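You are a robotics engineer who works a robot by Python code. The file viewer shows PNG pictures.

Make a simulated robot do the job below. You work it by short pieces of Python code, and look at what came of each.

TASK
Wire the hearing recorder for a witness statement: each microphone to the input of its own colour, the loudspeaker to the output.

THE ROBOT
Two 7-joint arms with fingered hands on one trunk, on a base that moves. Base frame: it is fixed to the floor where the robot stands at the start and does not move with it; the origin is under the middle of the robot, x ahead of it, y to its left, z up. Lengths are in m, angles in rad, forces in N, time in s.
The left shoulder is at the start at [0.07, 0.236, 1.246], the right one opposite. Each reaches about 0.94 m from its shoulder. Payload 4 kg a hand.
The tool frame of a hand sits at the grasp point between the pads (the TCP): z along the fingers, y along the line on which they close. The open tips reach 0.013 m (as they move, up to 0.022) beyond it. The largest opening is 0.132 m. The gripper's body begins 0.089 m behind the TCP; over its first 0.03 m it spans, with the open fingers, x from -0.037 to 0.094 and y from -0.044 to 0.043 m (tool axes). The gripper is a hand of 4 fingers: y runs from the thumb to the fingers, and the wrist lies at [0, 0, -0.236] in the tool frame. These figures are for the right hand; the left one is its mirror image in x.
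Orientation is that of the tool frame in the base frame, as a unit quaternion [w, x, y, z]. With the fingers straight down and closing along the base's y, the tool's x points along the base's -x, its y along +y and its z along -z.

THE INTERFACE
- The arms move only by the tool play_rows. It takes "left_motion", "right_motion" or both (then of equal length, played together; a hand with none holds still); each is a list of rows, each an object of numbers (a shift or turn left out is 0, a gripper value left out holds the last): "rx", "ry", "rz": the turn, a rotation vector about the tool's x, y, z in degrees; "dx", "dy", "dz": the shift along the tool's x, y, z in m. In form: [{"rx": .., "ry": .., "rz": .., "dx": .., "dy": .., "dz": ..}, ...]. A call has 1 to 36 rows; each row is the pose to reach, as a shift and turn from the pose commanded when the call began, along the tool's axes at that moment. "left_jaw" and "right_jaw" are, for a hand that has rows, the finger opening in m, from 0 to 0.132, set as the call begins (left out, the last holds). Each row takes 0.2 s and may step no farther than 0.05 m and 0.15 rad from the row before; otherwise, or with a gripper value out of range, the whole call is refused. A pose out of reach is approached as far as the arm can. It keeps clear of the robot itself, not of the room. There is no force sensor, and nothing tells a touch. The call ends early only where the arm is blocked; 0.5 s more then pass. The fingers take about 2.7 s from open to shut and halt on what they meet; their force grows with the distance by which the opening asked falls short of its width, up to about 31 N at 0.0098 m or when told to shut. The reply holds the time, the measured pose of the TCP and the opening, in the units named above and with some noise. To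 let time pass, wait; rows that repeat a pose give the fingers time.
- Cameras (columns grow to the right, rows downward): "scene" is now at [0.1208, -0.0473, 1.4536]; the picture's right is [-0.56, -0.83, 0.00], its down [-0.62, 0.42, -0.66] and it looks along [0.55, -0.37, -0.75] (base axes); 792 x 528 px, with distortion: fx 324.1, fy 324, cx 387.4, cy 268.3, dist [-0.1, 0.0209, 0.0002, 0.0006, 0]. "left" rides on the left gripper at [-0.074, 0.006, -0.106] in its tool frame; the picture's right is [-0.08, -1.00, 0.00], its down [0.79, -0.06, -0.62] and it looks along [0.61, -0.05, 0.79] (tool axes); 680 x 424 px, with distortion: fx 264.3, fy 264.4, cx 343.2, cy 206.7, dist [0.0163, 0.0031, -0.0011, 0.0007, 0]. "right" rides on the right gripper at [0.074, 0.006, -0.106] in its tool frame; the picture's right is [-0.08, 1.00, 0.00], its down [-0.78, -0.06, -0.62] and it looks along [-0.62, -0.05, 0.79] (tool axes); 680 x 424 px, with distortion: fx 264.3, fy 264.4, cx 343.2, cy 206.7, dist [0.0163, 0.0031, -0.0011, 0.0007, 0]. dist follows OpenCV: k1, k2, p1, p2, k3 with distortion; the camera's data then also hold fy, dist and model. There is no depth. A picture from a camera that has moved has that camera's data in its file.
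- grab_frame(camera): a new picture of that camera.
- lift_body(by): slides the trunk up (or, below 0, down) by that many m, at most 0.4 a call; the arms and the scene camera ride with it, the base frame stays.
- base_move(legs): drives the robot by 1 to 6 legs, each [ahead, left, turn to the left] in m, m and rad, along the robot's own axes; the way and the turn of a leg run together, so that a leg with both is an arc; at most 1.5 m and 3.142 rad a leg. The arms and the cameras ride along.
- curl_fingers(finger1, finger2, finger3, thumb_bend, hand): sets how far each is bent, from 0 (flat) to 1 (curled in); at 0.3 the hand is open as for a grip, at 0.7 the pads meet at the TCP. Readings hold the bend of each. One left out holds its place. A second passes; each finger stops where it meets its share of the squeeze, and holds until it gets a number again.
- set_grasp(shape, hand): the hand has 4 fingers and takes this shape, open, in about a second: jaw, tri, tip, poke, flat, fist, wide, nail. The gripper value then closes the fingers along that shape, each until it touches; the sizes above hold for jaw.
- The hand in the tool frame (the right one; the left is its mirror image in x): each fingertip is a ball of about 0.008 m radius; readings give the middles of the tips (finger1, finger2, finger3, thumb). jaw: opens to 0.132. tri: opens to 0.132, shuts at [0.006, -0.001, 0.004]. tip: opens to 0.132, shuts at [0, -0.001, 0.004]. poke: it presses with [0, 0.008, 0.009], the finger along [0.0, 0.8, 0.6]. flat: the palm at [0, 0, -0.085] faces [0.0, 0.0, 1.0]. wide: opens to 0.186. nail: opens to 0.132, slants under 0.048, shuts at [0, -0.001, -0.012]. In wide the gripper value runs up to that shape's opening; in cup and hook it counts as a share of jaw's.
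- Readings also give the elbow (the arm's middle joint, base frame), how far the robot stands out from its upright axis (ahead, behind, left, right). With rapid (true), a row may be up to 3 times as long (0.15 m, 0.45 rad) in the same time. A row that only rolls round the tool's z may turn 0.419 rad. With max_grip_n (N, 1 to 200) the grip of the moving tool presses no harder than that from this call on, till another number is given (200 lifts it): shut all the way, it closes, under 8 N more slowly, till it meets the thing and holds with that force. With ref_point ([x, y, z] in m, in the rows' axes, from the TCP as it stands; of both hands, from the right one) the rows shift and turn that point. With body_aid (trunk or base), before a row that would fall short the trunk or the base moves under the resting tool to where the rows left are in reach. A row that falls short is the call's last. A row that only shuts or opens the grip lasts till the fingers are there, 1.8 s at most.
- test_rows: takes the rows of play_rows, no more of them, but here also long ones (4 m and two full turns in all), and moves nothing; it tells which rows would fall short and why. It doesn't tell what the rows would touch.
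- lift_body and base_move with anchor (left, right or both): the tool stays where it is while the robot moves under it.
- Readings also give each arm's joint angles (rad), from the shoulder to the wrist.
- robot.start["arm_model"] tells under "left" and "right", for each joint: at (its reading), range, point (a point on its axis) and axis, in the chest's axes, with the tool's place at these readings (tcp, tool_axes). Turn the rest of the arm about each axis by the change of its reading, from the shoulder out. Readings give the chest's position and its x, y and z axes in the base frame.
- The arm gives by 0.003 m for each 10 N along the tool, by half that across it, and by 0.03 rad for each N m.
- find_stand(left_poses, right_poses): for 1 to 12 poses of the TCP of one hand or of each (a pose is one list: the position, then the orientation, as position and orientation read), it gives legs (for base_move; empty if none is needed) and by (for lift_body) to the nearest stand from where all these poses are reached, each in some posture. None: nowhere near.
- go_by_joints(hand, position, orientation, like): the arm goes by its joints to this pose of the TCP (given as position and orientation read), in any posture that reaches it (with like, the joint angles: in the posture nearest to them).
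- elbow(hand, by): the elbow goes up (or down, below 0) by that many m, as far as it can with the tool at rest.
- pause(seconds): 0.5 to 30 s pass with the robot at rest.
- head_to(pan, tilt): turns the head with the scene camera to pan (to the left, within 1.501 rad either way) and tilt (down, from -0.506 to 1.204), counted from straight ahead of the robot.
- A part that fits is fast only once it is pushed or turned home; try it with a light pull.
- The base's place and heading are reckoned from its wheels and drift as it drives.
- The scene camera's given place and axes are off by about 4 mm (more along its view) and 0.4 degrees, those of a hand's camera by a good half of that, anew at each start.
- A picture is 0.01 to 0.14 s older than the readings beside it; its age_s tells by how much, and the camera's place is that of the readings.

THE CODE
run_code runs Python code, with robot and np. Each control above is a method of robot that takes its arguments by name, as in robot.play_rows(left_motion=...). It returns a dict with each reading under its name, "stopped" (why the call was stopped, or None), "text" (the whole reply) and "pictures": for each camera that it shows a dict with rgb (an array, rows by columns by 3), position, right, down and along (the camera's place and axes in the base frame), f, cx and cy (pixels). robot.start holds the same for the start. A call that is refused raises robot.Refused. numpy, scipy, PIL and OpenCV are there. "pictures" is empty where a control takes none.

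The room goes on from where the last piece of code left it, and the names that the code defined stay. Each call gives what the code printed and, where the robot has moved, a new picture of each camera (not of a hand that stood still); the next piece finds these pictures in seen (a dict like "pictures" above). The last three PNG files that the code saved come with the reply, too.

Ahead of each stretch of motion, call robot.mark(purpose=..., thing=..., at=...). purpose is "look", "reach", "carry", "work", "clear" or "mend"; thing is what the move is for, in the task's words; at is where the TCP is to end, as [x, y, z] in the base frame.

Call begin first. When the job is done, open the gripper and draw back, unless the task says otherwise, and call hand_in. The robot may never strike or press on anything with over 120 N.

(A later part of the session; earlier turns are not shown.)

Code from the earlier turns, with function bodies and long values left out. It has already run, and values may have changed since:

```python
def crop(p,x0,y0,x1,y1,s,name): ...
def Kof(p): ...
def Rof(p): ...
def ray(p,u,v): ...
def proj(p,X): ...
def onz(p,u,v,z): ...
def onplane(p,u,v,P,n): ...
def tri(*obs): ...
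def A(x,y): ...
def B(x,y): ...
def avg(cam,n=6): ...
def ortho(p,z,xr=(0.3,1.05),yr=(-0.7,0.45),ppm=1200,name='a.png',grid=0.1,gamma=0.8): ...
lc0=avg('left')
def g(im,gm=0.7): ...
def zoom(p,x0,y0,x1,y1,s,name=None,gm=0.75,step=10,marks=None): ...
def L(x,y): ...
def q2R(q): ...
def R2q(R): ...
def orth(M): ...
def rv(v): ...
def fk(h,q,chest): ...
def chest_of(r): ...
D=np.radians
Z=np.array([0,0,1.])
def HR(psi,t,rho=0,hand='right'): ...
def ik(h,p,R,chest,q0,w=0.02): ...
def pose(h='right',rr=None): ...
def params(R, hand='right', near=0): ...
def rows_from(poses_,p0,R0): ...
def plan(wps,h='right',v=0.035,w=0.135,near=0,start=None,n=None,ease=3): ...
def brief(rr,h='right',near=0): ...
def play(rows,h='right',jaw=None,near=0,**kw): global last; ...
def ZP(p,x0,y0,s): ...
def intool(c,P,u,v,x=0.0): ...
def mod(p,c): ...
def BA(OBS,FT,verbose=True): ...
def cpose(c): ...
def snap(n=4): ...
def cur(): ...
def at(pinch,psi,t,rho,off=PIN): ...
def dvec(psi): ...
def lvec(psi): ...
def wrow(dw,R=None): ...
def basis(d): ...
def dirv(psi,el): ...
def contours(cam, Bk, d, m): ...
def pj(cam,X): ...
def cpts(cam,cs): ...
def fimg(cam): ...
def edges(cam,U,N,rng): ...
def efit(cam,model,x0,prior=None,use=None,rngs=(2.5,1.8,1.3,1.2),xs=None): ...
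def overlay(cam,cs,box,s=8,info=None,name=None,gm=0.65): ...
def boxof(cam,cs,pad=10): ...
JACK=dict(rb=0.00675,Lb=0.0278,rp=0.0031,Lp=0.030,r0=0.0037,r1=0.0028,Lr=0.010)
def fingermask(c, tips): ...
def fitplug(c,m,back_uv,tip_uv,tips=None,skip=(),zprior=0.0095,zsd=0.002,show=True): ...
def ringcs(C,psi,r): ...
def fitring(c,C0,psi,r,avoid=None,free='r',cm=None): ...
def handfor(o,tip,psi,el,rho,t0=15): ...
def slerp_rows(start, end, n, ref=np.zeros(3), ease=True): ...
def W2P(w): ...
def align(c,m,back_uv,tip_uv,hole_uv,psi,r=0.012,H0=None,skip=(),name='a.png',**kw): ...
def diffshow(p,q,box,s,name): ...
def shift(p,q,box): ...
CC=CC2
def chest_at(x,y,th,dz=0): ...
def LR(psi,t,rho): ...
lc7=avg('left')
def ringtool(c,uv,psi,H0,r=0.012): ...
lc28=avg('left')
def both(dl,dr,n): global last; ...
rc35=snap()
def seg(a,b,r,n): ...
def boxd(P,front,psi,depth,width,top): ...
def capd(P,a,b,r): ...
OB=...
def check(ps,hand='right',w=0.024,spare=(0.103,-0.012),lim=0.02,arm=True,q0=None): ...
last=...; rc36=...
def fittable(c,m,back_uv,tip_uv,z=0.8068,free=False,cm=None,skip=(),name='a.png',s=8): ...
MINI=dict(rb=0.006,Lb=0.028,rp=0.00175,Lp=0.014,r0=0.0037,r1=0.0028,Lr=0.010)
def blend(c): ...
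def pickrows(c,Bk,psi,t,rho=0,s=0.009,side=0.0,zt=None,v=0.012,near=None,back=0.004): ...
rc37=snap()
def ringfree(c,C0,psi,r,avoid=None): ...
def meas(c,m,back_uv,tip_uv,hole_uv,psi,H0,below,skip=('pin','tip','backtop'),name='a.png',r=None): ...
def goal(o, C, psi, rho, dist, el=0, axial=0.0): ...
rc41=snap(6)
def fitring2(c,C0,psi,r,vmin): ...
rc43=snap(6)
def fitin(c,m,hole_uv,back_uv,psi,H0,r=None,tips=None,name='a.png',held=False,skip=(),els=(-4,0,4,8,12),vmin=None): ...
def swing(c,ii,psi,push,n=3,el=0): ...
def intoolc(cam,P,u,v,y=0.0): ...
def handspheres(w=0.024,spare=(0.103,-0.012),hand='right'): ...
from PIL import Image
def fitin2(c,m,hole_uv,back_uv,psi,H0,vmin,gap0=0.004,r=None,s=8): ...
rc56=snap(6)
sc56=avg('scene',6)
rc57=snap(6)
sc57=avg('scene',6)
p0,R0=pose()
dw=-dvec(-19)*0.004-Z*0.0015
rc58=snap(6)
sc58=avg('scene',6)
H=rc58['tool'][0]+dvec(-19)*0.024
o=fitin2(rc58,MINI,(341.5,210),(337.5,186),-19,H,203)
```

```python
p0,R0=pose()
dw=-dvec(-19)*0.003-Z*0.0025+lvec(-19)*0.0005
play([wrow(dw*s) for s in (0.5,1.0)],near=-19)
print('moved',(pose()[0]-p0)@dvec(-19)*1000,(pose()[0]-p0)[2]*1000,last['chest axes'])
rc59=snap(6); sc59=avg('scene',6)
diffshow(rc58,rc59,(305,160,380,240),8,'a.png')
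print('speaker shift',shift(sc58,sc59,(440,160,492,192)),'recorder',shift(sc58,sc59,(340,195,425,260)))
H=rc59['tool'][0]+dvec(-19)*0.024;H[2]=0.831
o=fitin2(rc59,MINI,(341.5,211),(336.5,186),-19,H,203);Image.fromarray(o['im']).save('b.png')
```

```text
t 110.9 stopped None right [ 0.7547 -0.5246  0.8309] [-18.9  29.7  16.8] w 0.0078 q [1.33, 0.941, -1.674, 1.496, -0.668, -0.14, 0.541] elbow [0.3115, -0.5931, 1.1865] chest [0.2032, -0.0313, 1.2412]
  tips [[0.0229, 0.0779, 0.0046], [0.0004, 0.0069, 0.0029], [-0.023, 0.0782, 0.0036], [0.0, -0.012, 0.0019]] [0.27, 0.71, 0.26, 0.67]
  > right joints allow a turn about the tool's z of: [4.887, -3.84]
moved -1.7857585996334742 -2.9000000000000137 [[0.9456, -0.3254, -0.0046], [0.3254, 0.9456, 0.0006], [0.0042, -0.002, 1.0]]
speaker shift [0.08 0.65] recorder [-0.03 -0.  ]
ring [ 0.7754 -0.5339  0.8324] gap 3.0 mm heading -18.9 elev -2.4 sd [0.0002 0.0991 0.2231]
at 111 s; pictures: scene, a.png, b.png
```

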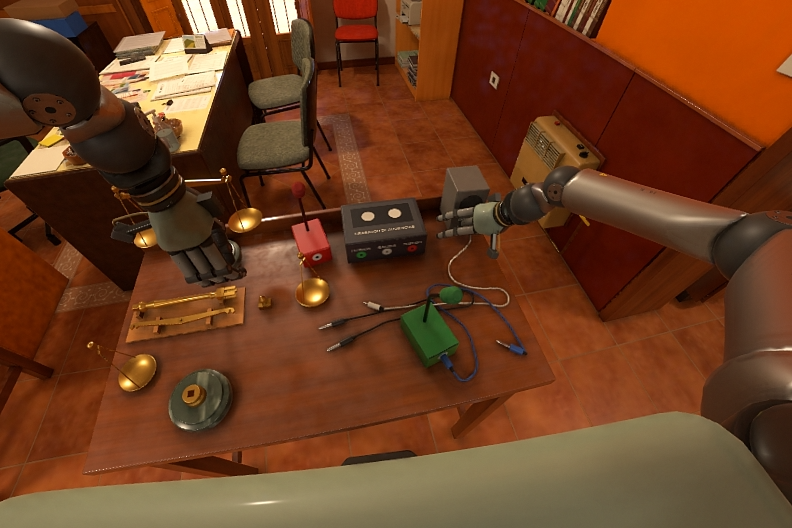

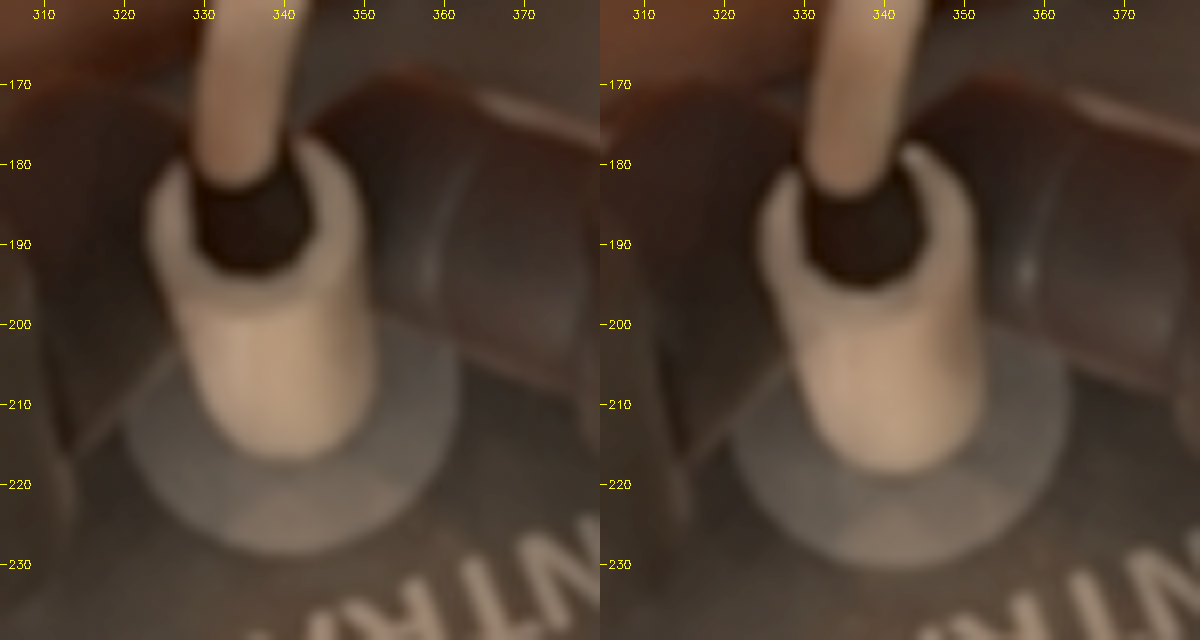

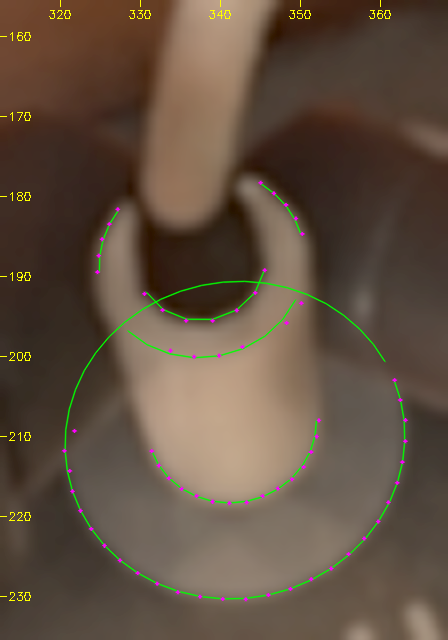

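```python
p0,R0=pose()
dw=-dvec(-19)*0.003-Z*0.0018
play([wrow(dw*s) for s in (0.5,1.0)],near=-19)
print('moved',(pose()[0]-p0)@dvec(-19)*1000,(pose()[0]-p0)[2]*1000,last['chest axes'])
rc60=snap(6); sc60=avg('scene',6)
diffshow(rc59,rc60,(305,160,380,240),8,'a.png')
print('speaker shift',shift(sc59,sc60,(440,160,492,192)),'recorder',shift(sc59,sc60,(340,195,425,260)))
H=rc60['tool'][0]+dvec(-19)*0.024;H[2]=0.831
o=fitin2(rc60,MINI,(341.5,213),(337.5,187),-19,H,203);Image.fromarray(o['im']).save('b.png')
```

```text
t 111.6 stopped None right [ 0.7515 -0.5238  0.8296] [-18.9  29.7  16.8] w 0.0079 q [1.325, 0.944, -1.674, 1.503, -0.663, -0.145, 0.541] elbow [0.3112, -0.5952, 1.1826] chest [0.2031, -0.0313, 1.2412]
  tips [[0.0229, 0.0779, 0.0046], [0.0004, 0.0069, 0.0029], [-0.023, 0.0782, 0.0036], [0.0003, -0.0111, 0.002]] [0.27, 0.71, 0.26, 0.67]
  > right joints allow a turn about the tool's z of: [4.712, -3.84]
moved -3.2861139654835974 -1.2999999999999678 [[0.9456, -0.3254, -0.0045], [0.3254, 0.9456, 0.0006], [0.0041, -0.002, 1.0]]
speaker shift [0.05 0.47] recorder [0.01 0.  ]
ring [ 0.7725 -0.5327  0.83  ] gap 2.6 mm heading -19.3 elev -1.5 sd [0.0002 0.1014 0.2212]
at 112 s; pictures: scene, a.png, b.png
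```

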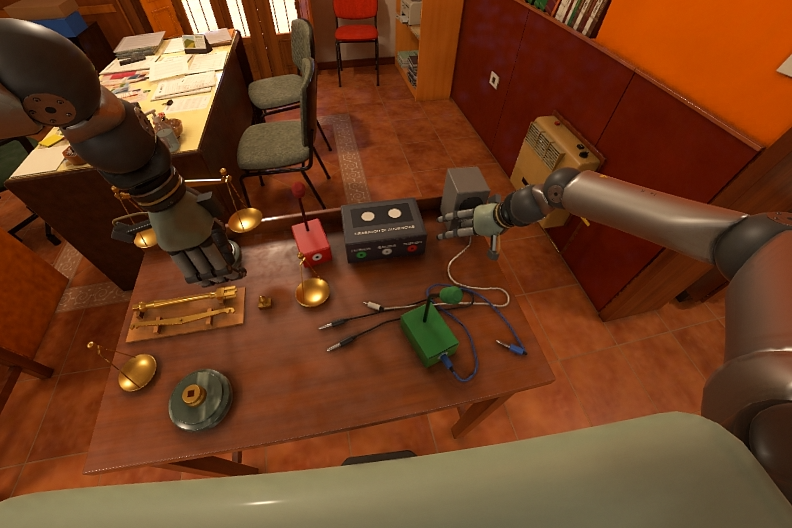

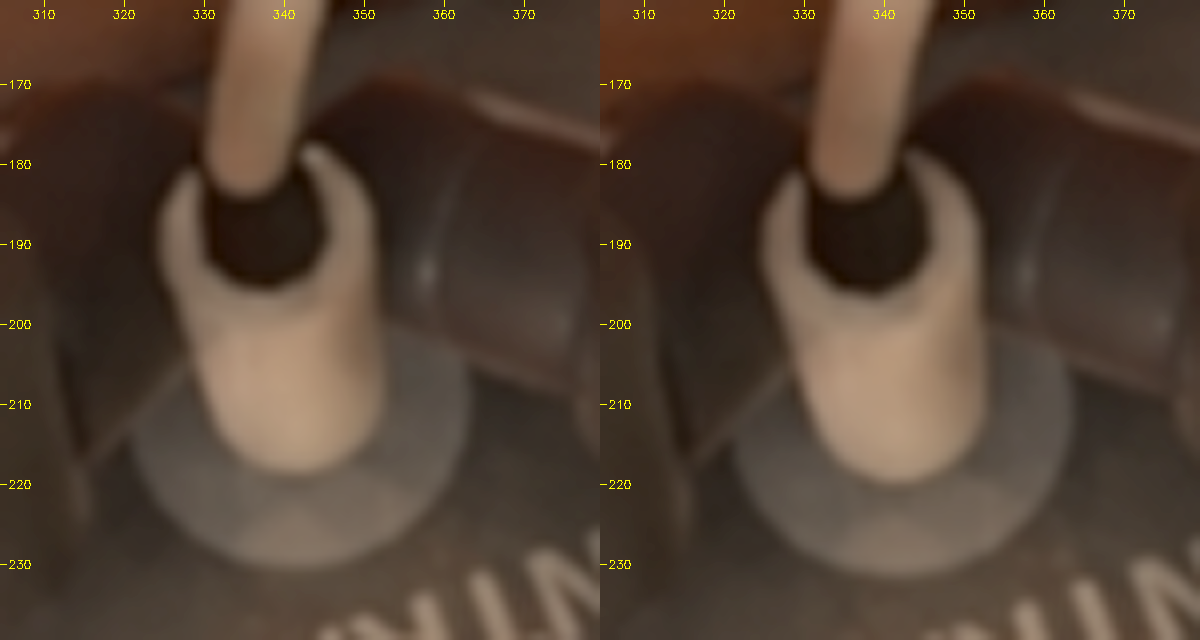

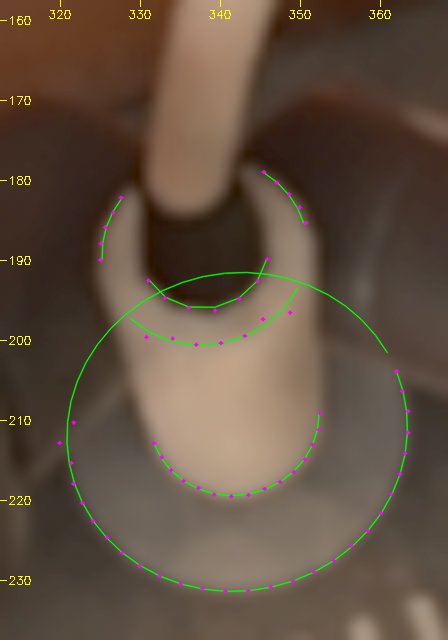

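```python
sc61=avg('scene',12)
ortho(sc61,0.804,(0.33,0.95),(-0.62,0.02),1700,'a.png',0.05,0.7)
zoom(sc61,350,265,535,395,8,'b.png');
```

```text
at 112 s; pictures: a.png, b.png
```

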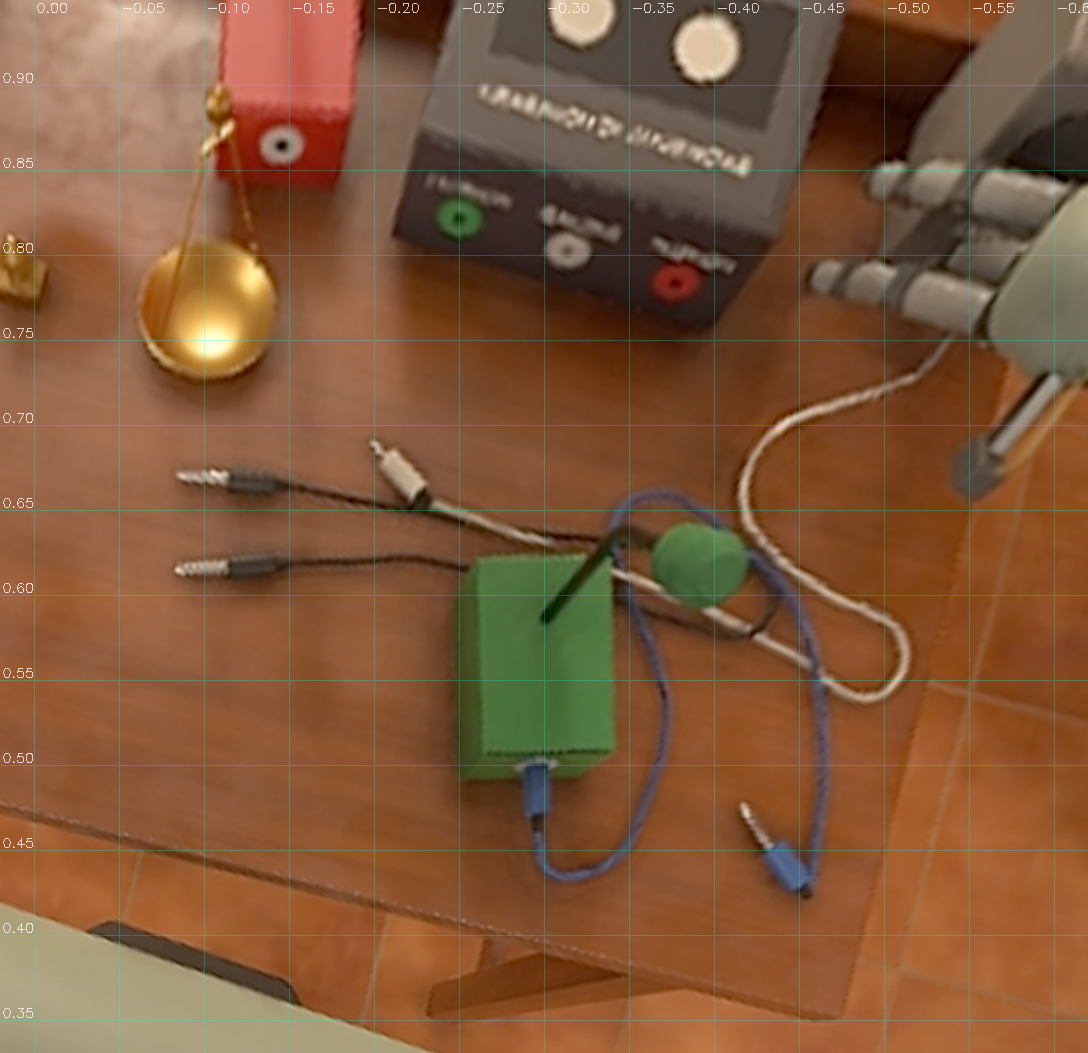

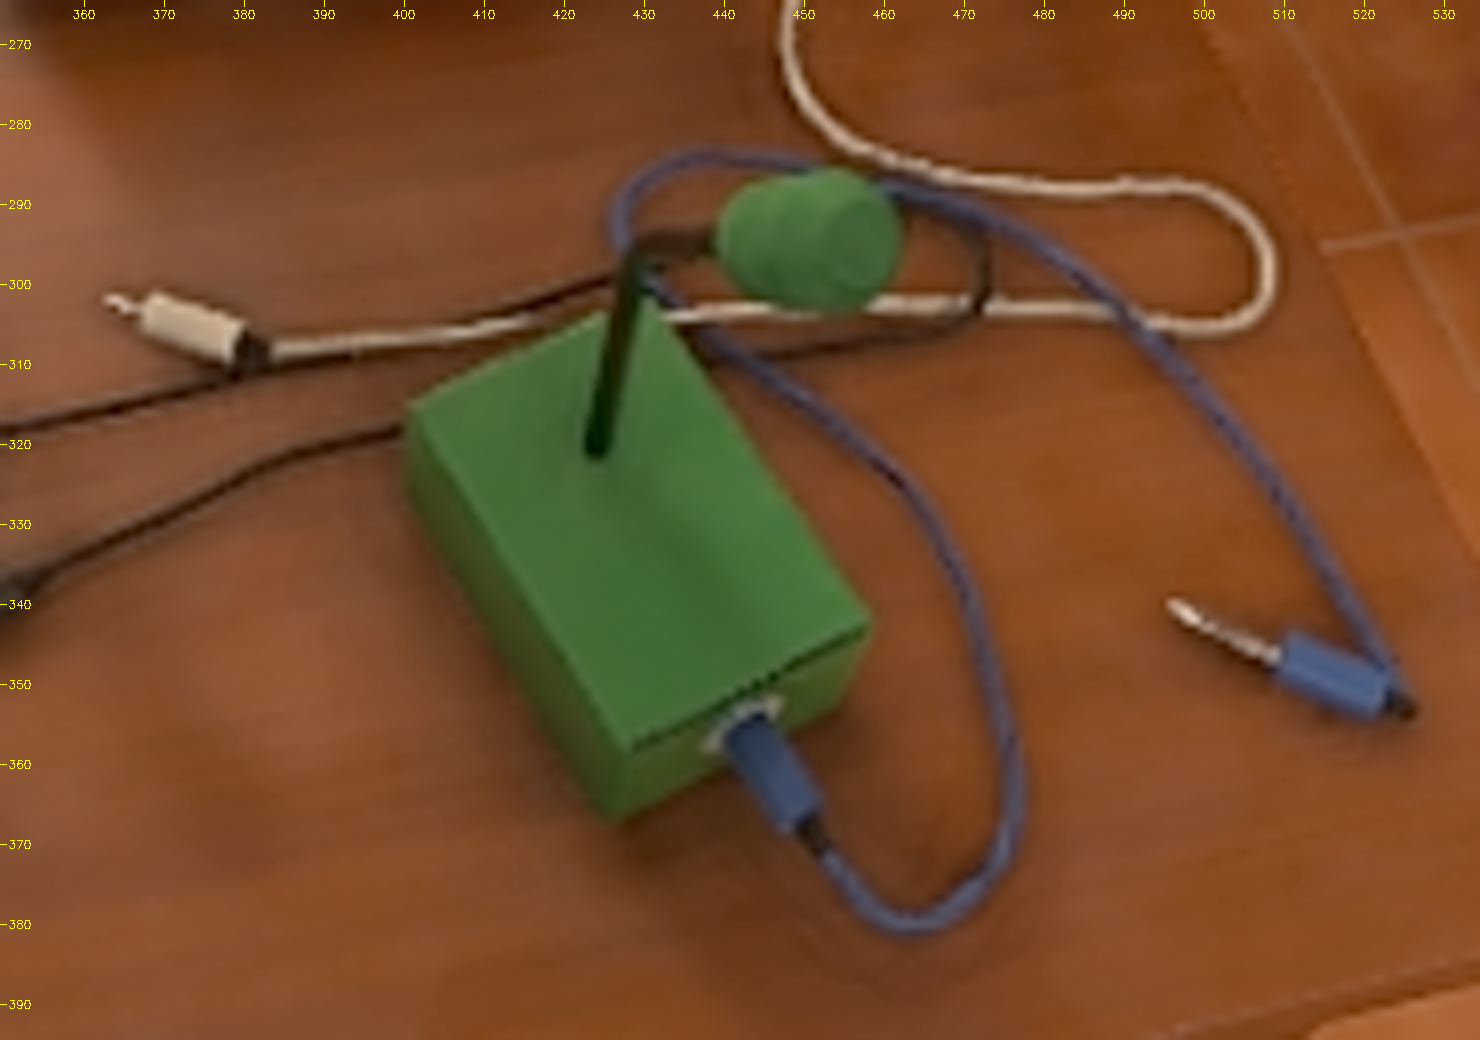

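```python
Bb=onz(sc61,522.3,351.5,0.8075);Tb=onz(sc61,495.5,339.7,0.8075);print(Bb,Tb,np.linalg.norm(Tb-Bb),np.degrees(np.arctan2(*(Tb-Bb)[1::-1])))
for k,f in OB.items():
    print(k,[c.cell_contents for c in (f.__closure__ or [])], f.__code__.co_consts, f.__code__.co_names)
p0,R0=pose()
psi=37
P=Bb+0.014*dvec(psi)
w_end=at(P,psi,17,0);w_end[2]=0.862;w_end[0]-=0.008*dvec(psi)[0];w_end[1]-=0.008*dvec(psi)[1]
up=np.array([0,0,1.])*np.cos(D(17))-lvec(-19)*np.sin(D(17))
w1=list(p0-dvec(-19)*0.012+up*0.024)+[-19,29,17]
w2=[0.68,-0.515,0.885,-10,25,12]
w3=[0.53,-0.485,0.89,20,19,4]
rows,ps=plan([w1,w2,w3,w_end],near=-19,v=0.04)
print(len(rows));check(ps,spare=(0.1,-0.01),lim=0.04)
print(robot.test_rows(right_motion=rows)['text'])
```

```text
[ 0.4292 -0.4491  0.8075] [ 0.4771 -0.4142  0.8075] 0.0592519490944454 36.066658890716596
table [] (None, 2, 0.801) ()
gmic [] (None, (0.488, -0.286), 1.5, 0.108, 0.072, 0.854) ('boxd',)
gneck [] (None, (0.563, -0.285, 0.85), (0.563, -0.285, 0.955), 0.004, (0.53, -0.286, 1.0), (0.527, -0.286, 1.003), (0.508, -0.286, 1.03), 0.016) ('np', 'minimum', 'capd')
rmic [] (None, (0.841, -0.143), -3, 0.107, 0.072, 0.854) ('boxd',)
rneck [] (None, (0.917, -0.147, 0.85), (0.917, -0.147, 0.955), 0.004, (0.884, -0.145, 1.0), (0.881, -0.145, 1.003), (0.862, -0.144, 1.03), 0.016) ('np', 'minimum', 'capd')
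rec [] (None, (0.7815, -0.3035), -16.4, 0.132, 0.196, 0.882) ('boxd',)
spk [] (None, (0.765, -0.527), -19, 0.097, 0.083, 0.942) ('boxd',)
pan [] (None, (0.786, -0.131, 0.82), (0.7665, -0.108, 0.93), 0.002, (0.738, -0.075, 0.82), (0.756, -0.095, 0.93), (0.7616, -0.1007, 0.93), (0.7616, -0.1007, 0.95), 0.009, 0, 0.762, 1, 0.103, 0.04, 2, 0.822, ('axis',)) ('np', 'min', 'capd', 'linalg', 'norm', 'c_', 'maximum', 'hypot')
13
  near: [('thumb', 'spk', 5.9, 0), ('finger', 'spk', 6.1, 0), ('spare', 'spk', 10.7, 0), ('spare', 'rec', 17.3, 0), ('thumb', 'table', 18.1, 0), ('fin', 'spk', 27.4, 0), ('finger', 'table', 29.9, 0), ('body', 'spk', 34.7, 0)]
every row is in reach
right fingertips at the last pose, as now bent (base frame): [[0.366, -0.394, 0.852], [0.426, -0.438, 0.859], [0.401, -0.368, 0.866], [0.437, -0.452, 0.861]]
at 112 s; pictures: scene
```

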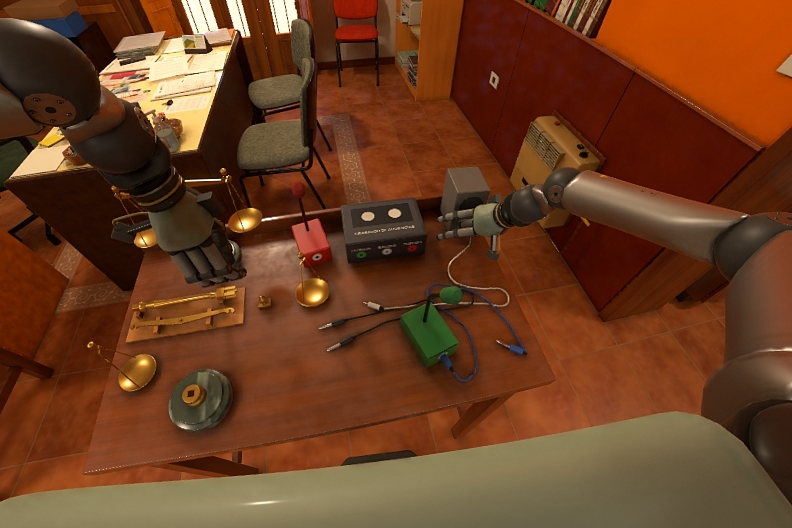

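```python
OB['spk']=lambda P:boxd(P,(0.7735,-0.533),-19,0.097,0.083,0.942)
p0,R0=pose()
w1=list(p0-dvec(-19)*0.004+up*0.02)+[-19,28,17]
w2=list(p0-dvec(-19)*0.018+up*0.06)+[-16,19,13]
rows,ps=plan([w1,w2],near=-19,v=0.025)
print(len(rows));check(ps,spare=(0.1,-0.01),lim=0.03)
robot.mark(purpose='clear',thing='loudspeaker plug',at=w2[:3])
play([dict(dx=0,dy=0,dz=0)]+rows,jaw=0.024,near=-19)
rc62=snap(8)
uv=pj(mod(rc62,CC),[0.7725,-0.5327,0.831])[0];print(uv)
u,v=uv.astype(int);zoom(rc62,u-35,v-65,u+35,v+30,10,'a.png');
```

```text
5
  near: [('thumb', 'spk', 13.8, 0), ('finger', 'spk', 14.1, 0), ('thumb', 'table', 16.4, 0), ('spare', 'rec', 16.9, 0), ('spare', 'spk', 18.9, 1), ('finger', 'table', 28.2, 0)]
t 114.9 stopped None right [ 0.726  -0.5345  0.8861] [-16.5  19.   13.1] w 0.0241 q [1.496, 0.913, -1.655, 1.445, -1.023, 0.012, 0.522] elbow [0.3298, -0.5944, 1.2193] chest [0.2012, -0.0294, 1.2407]
  tips [[0.0226, 0.1026, -0.012], [0.0, 0.02, 0.006], [-0.0227, 0.1029, -0.0124], [0.0002, -0.022, 0.004]] [0.0, 0.62, 0.01, 0.63]
  > right joints allow a turn about the tool's z of: [2.618, -3.84]
[344.664  163.3256]
at 115 s; pictures: scene, right, a.png
```

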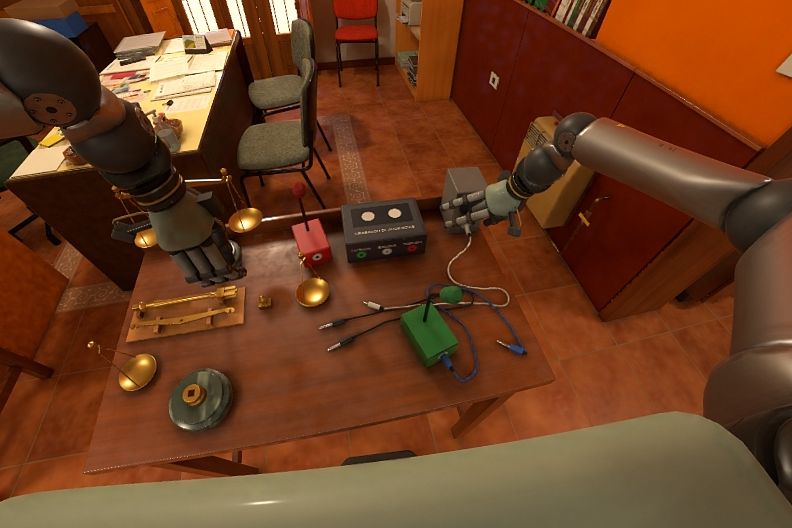

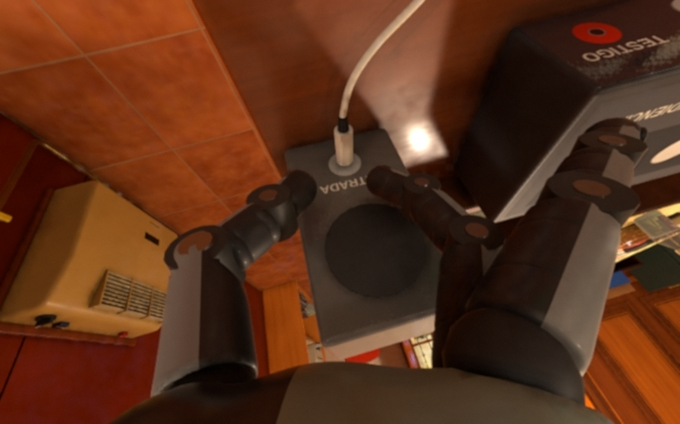

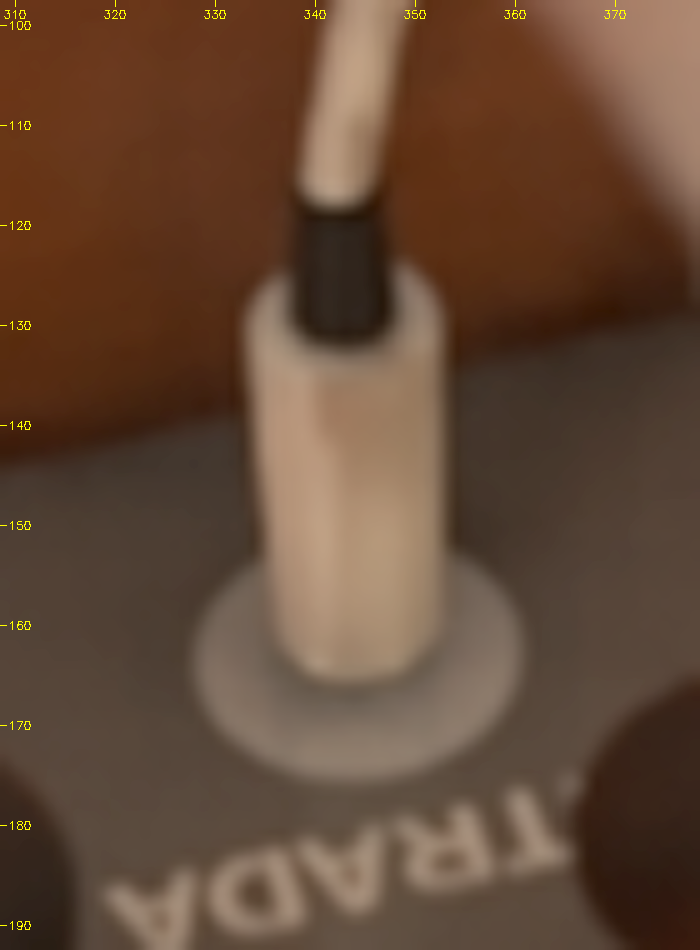

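```python
o=fitin2(rc62,MINI,(344.3,163),(343,129),-19,[0.7725,-0.5327,0.831],152,gap0=0.003,s=10);Image.fromarray(o['im']).save('b.png')
cm=mod(rc62,CC);v=o['C']-cm['position'];print('view angle',np.degrees(np.arccos(v@dvec(-19)/np.linalg.norm(v))),np.linalg.norm(v))
oj=fitin2(rc35,JACK,(342.3,212),(336.5,167),1.5,rc35['tool'][0]+np.array([0.022,0,-0.006]),208,gap0=0.000,s=8);Image.fromarray(oj['im']).save('c.png')
sc62=avg('scene',16);zoom(sc62,450,210,485,245,24,'a.png');
```

```text
ring [ 0.7719 -0.5328  0.8309] gap 3.6 mm heading -19.3 elev 1.0 sd [0.0002 0.1618 0.4357]
view angle 42.738100816223735 0.2009412325120462
ring [ 0.4872 -0.2853  0.8313] gap -0.7 mm heading -1.1 elev 6.3 sd [0.0001 0.2146 0.4297]
at 115 s; pictures: b.png, c.png, a.png
```

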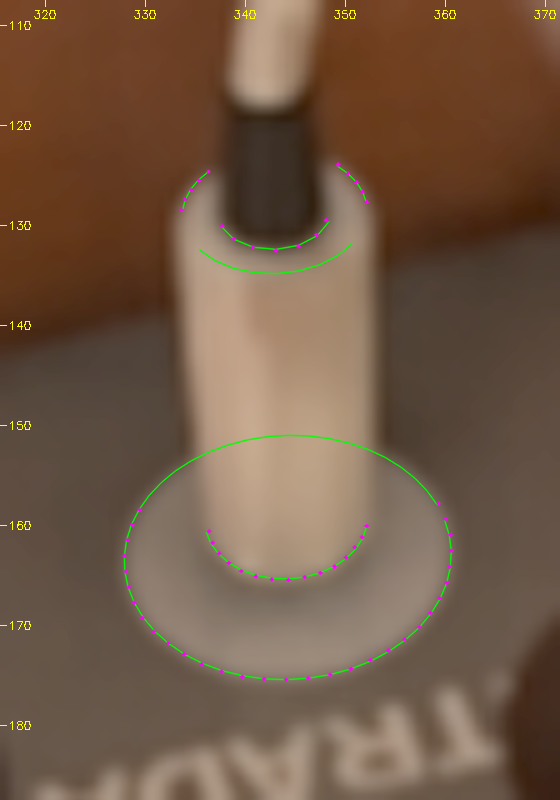

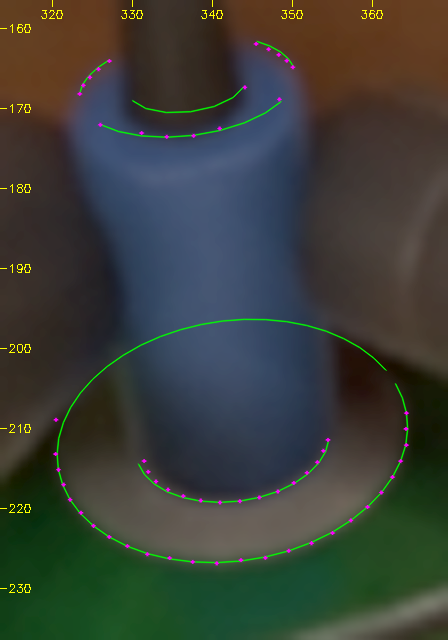

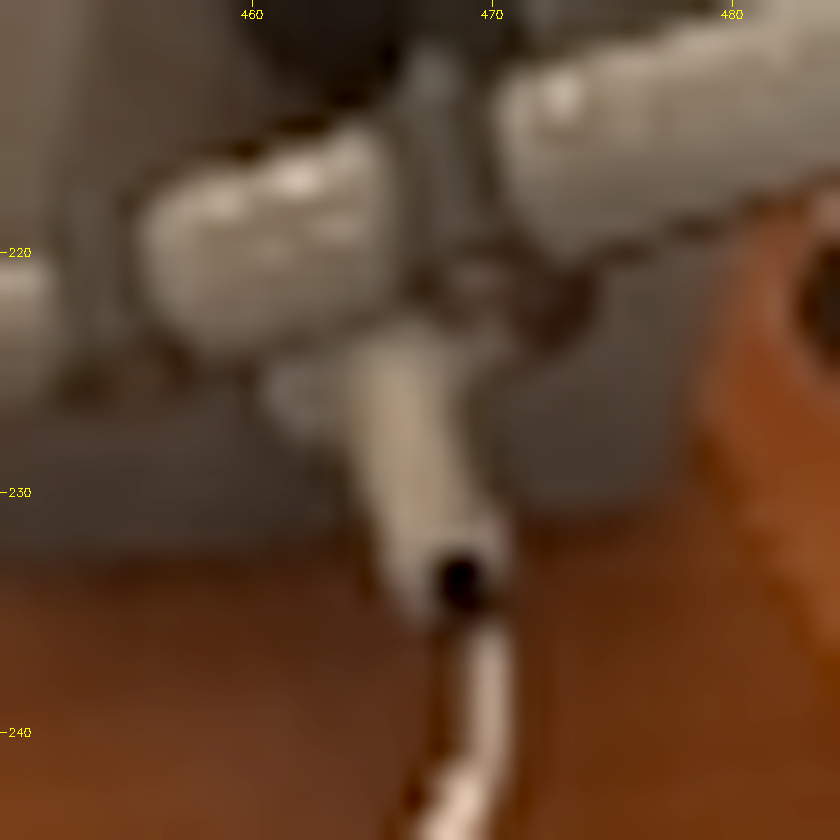

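```python
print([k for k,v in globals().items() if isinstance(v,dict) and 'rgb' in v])
lc62=avg('left',16)
uv=pj(lc62,[0.675,-0.208,0.807])[0];print(uv,np.linalg.norm(lc62['position']-[0.675,-0.208,0.807]))
Image.fromarray(lc62['rgb']).save('b.png')
u,v=uv.astype(int)
Image.fromarray(np.hstack([zoom(lc62,u-22,v-22,u+22,v+22,16),zoom(sc62,352,285,396,329,16)])).save('a.png')
```

```text
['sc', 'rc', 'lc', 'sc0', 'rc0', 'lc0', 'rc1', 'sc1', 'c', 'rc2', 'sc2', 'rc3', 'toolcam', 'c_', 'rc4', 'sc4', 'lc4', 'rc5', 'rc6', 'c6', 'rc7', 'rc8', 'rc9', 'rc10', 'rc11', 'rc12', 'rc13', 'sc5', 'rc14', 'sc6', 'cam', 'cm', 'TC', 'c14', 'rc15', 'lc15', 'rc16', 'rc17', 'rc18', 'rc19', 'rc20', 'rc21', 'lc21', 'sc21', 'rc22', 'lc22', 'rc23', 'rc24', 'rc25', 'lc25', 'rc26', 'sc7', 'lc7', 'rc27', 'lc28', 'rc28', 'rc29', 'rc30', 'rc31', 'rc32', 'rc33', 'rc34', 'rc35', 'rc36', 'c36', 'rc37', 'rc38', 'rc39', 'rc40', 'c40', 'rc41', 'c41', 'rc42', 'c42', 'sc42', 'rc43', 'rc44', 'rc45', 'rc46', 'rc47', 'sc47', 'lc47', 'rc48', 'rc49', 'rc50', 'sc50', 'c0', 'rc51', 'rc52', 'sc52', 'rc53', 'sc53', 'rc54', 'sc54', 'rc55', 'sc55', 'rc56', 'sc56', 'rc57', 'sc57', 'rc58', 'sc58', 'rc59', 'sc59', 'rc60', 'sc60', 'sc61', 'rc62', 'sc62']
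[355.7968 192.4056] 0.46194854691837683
at 115 s; pictures: b.png, a.png
```

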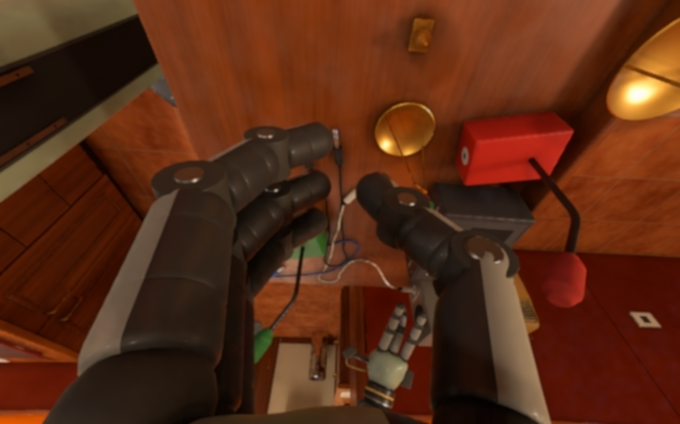

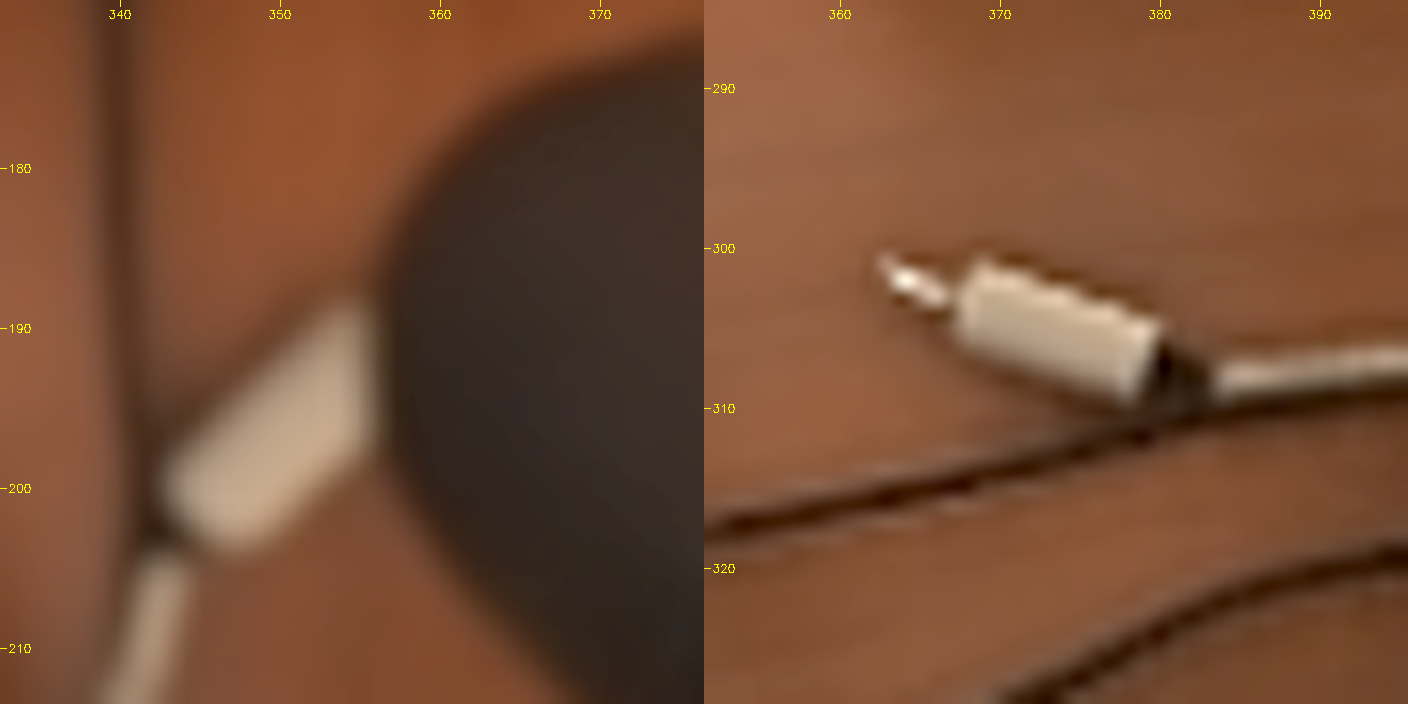

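```python
for n in ['lc0','lc4','lc15','lc21','lc25','lc7','lc28','lc47','rc0','rc1','rc14','rc15','rc26','rc27','rc36','rc39','rc40']:
    c=globals()[n];X=np.array([0.742,-0.205,0.807]);v=X-c['position']
    print(n,pj(c,X)[0].round(),'dist %.3f'%np.linalg.norm(v),'ang %.0f'%np.degrees(np.arccos(v@dvec(73)/np.linalg.norm(v))),'front',v@c['along']>0)
Image.fromarray(np.vstack([np.hstack([lc0['rgb'],lc7['rgb']]),np.hstack([rc36['rgb'],lc28['rgb']])])).save('a.png')
```

```text
lc0 [ 584. -166.] dist 0.416 ang 110 front True
lc4 [ 586. -169.] dist 0.418 ang 110 front True
lc15 [ 584. -167.] dist 0.417 ang 110 front True
lc21 [ 584. -168.] dist 0.417 ang 110 front True
lc25 [ 584. -167.] dist 0.417 ang 110 front True
lc7 [313.  60.] dist 0.365 ang 85 front True
lc28 [-216. -386.] dist 0.135 ang 63 front True
lc47 [394. 186.] dist 0.459 ang 129 front True
rc0 [521. 237.] dist 0.601 ang 48 front True
rc1 [-301.  -41.] dist 0.444 ang 33 front True
rc14 [409. 306.] dist 0.456 ang 63 front True
rc15 [439. 338.] dist 0.439 ang 61 front True
rc26 [416. 330.] dist 0.406 ang 59 front True
rc27 [409. 330.] dist 0.399 ang 59 front True
rc36 [338. 161.] dist 0.205 ang 42 front True
rc39 [342. 184.] dist 0.163 ang 37 front True
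rc40 [ 885. -186.] dist 0.341 ang 21 front True
at 115 s; pictures: a.png
```

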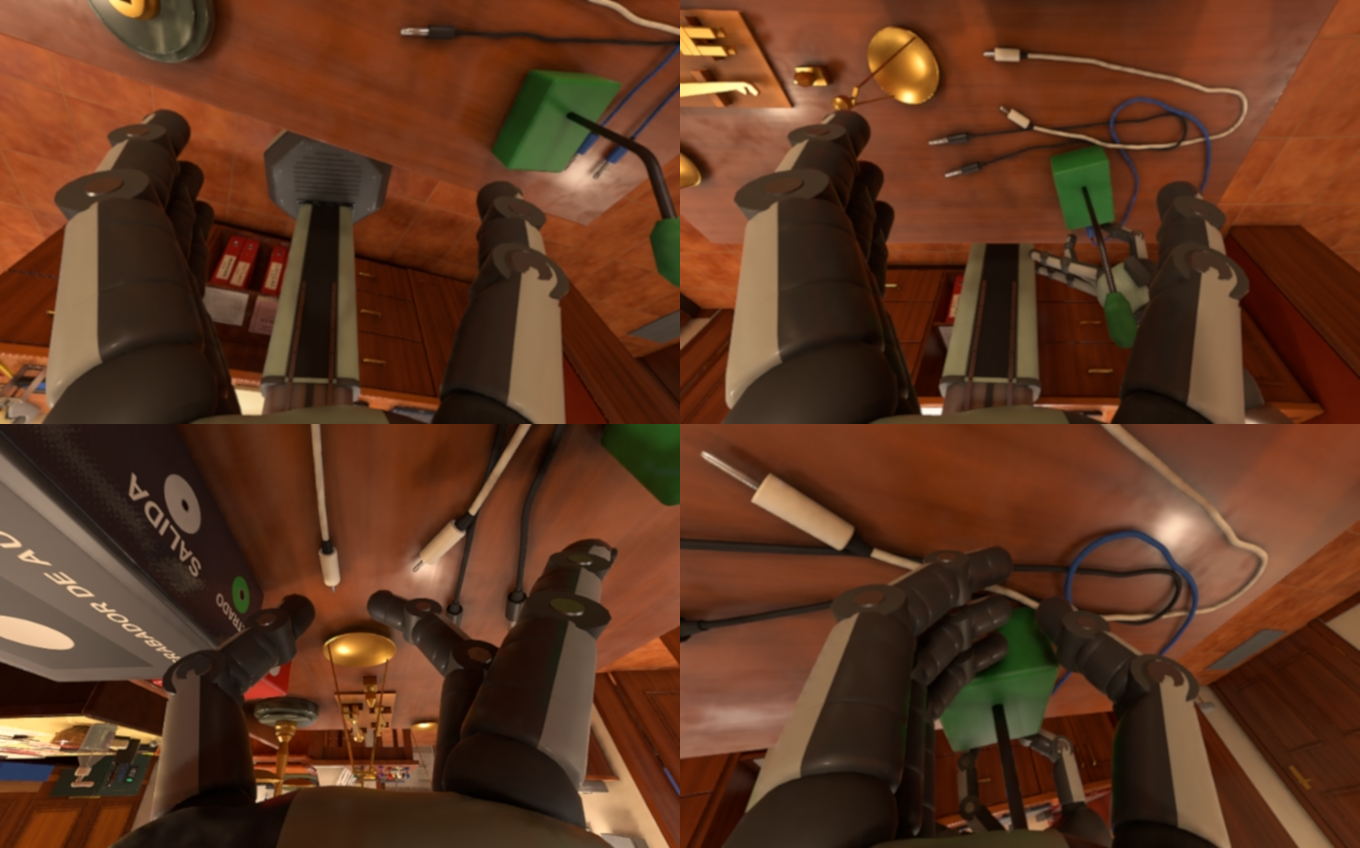

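```python
zoom(lc28,10,15,200,150,7,'a.png')
Image.fromarray(np.hstack([zoom(lc7,295,35,355,75,12),zoom(lc7,310,95,370,135,12)])).save('b.png')
A=onz(lc28,21,30,0.807);B=onz(lc28,81,64,0.807);C_=onz(lc28,168,115,0.807);print(A,B,C_,np.linalg.norm(A-B),np.linalg.norm(B-C_))
```

```text
[ 0.6896 -0.1936  0.807 ] [ 0.6799 -0.2034  0.807 ] [ 0.6593 -0.2231  0.807 ] 0.013830339850484626 0.028500311744847216
at 115 s; pictures: a.png, b.png
```

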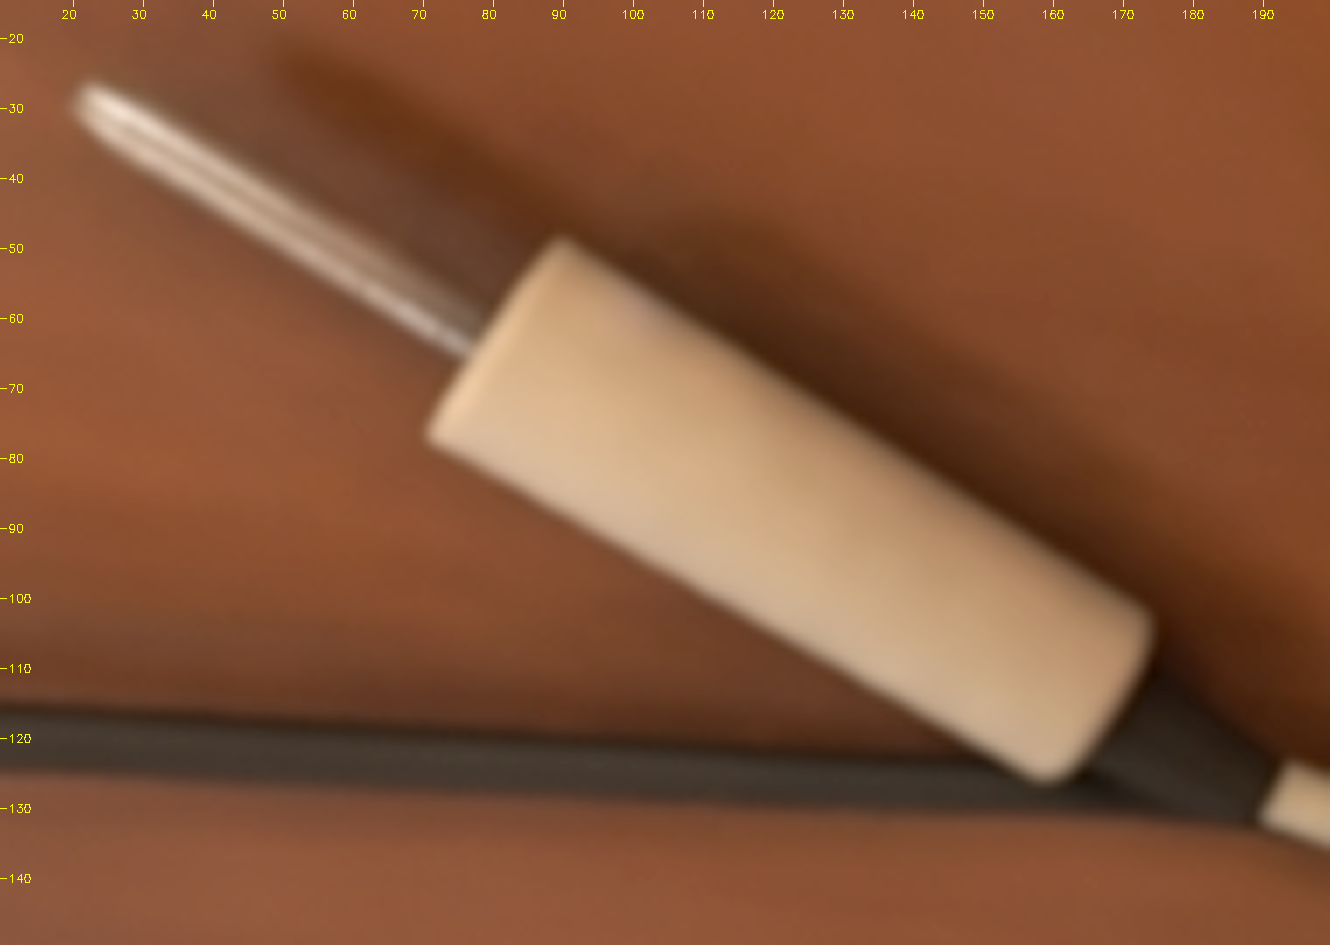

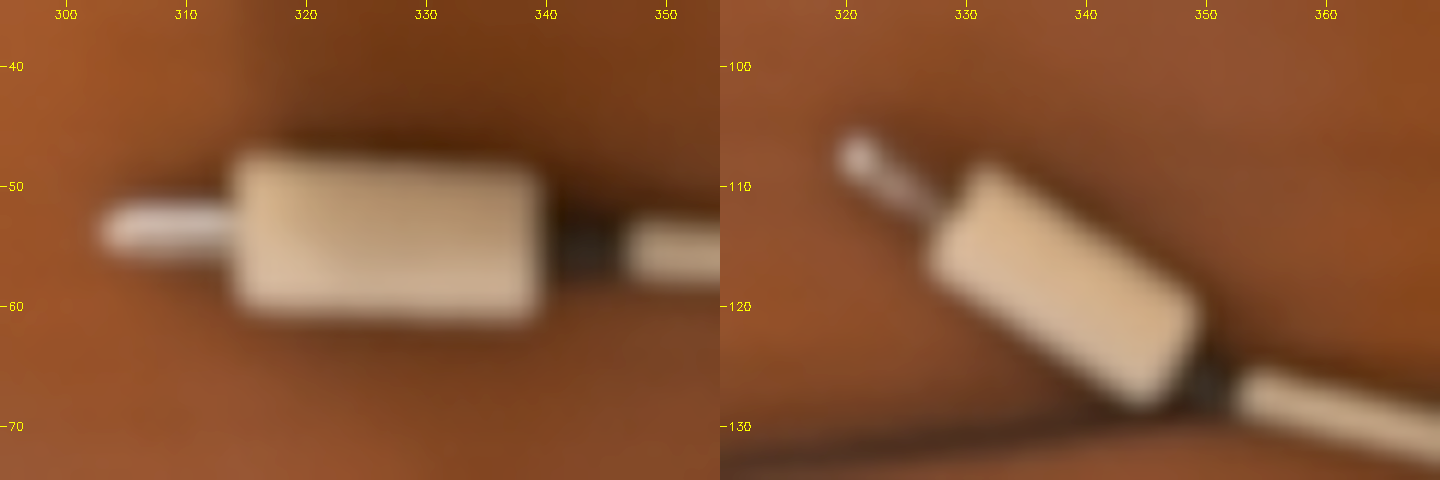

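```python
psi=36.5
P=Bb+0.014*dvec(psi)
w_end=at(P,psi,17,0);w_end[2]=0.858;w_end[0]-=0.006*dvec(psi)[0];w_end[1]-=0.006*dvec(psi)[1]
w3=[0.56,-0.50,0.888,14,18,5]
rows,ps=plan([w3,w_end],near=-19,v=0.04)
print(len(rows));check(ps,spare=(0.103,-0.012),lim=0.04)
robot.mark(purpose='reach',thing='plug of the green microphone lead',at=w_end[:3])
play(rows,near=30)
rc63=snap(8)
uv=pj(mod(rc63,CC),np.array([Bb,Tb]));print(uv)
zoom(rc63,270,80,420,230,6,'a.png');
```

```text
11
  near: []
t 117.4 stopped None right [ 0.4341 -0.4457  0.8606] [37.  16.8  0.2] w 0.0239 q [1.401, 1.545, -1.738, 2.346, -1.035, -0.168, -0.262] elbow [0.1085, -0.6128, 1.2364] chest [0.2012, -0.0297, 1.2446]
  tips [[0.0226, 0.1026, -0.012], [0.0, 0.02, 0.006], [-0.0227, 0.1029, -0.0124], [0.0002, -0.022, 0.004]] [0.0, 0.62, 0.01, 0.63]
  > right joints allow a turn about the tool's z of: [3.142, -2.618]
[[332.7475 114.2561]
 [339.8365 180.2495]]
at 117 s; pictures: scene, right, a.png
```

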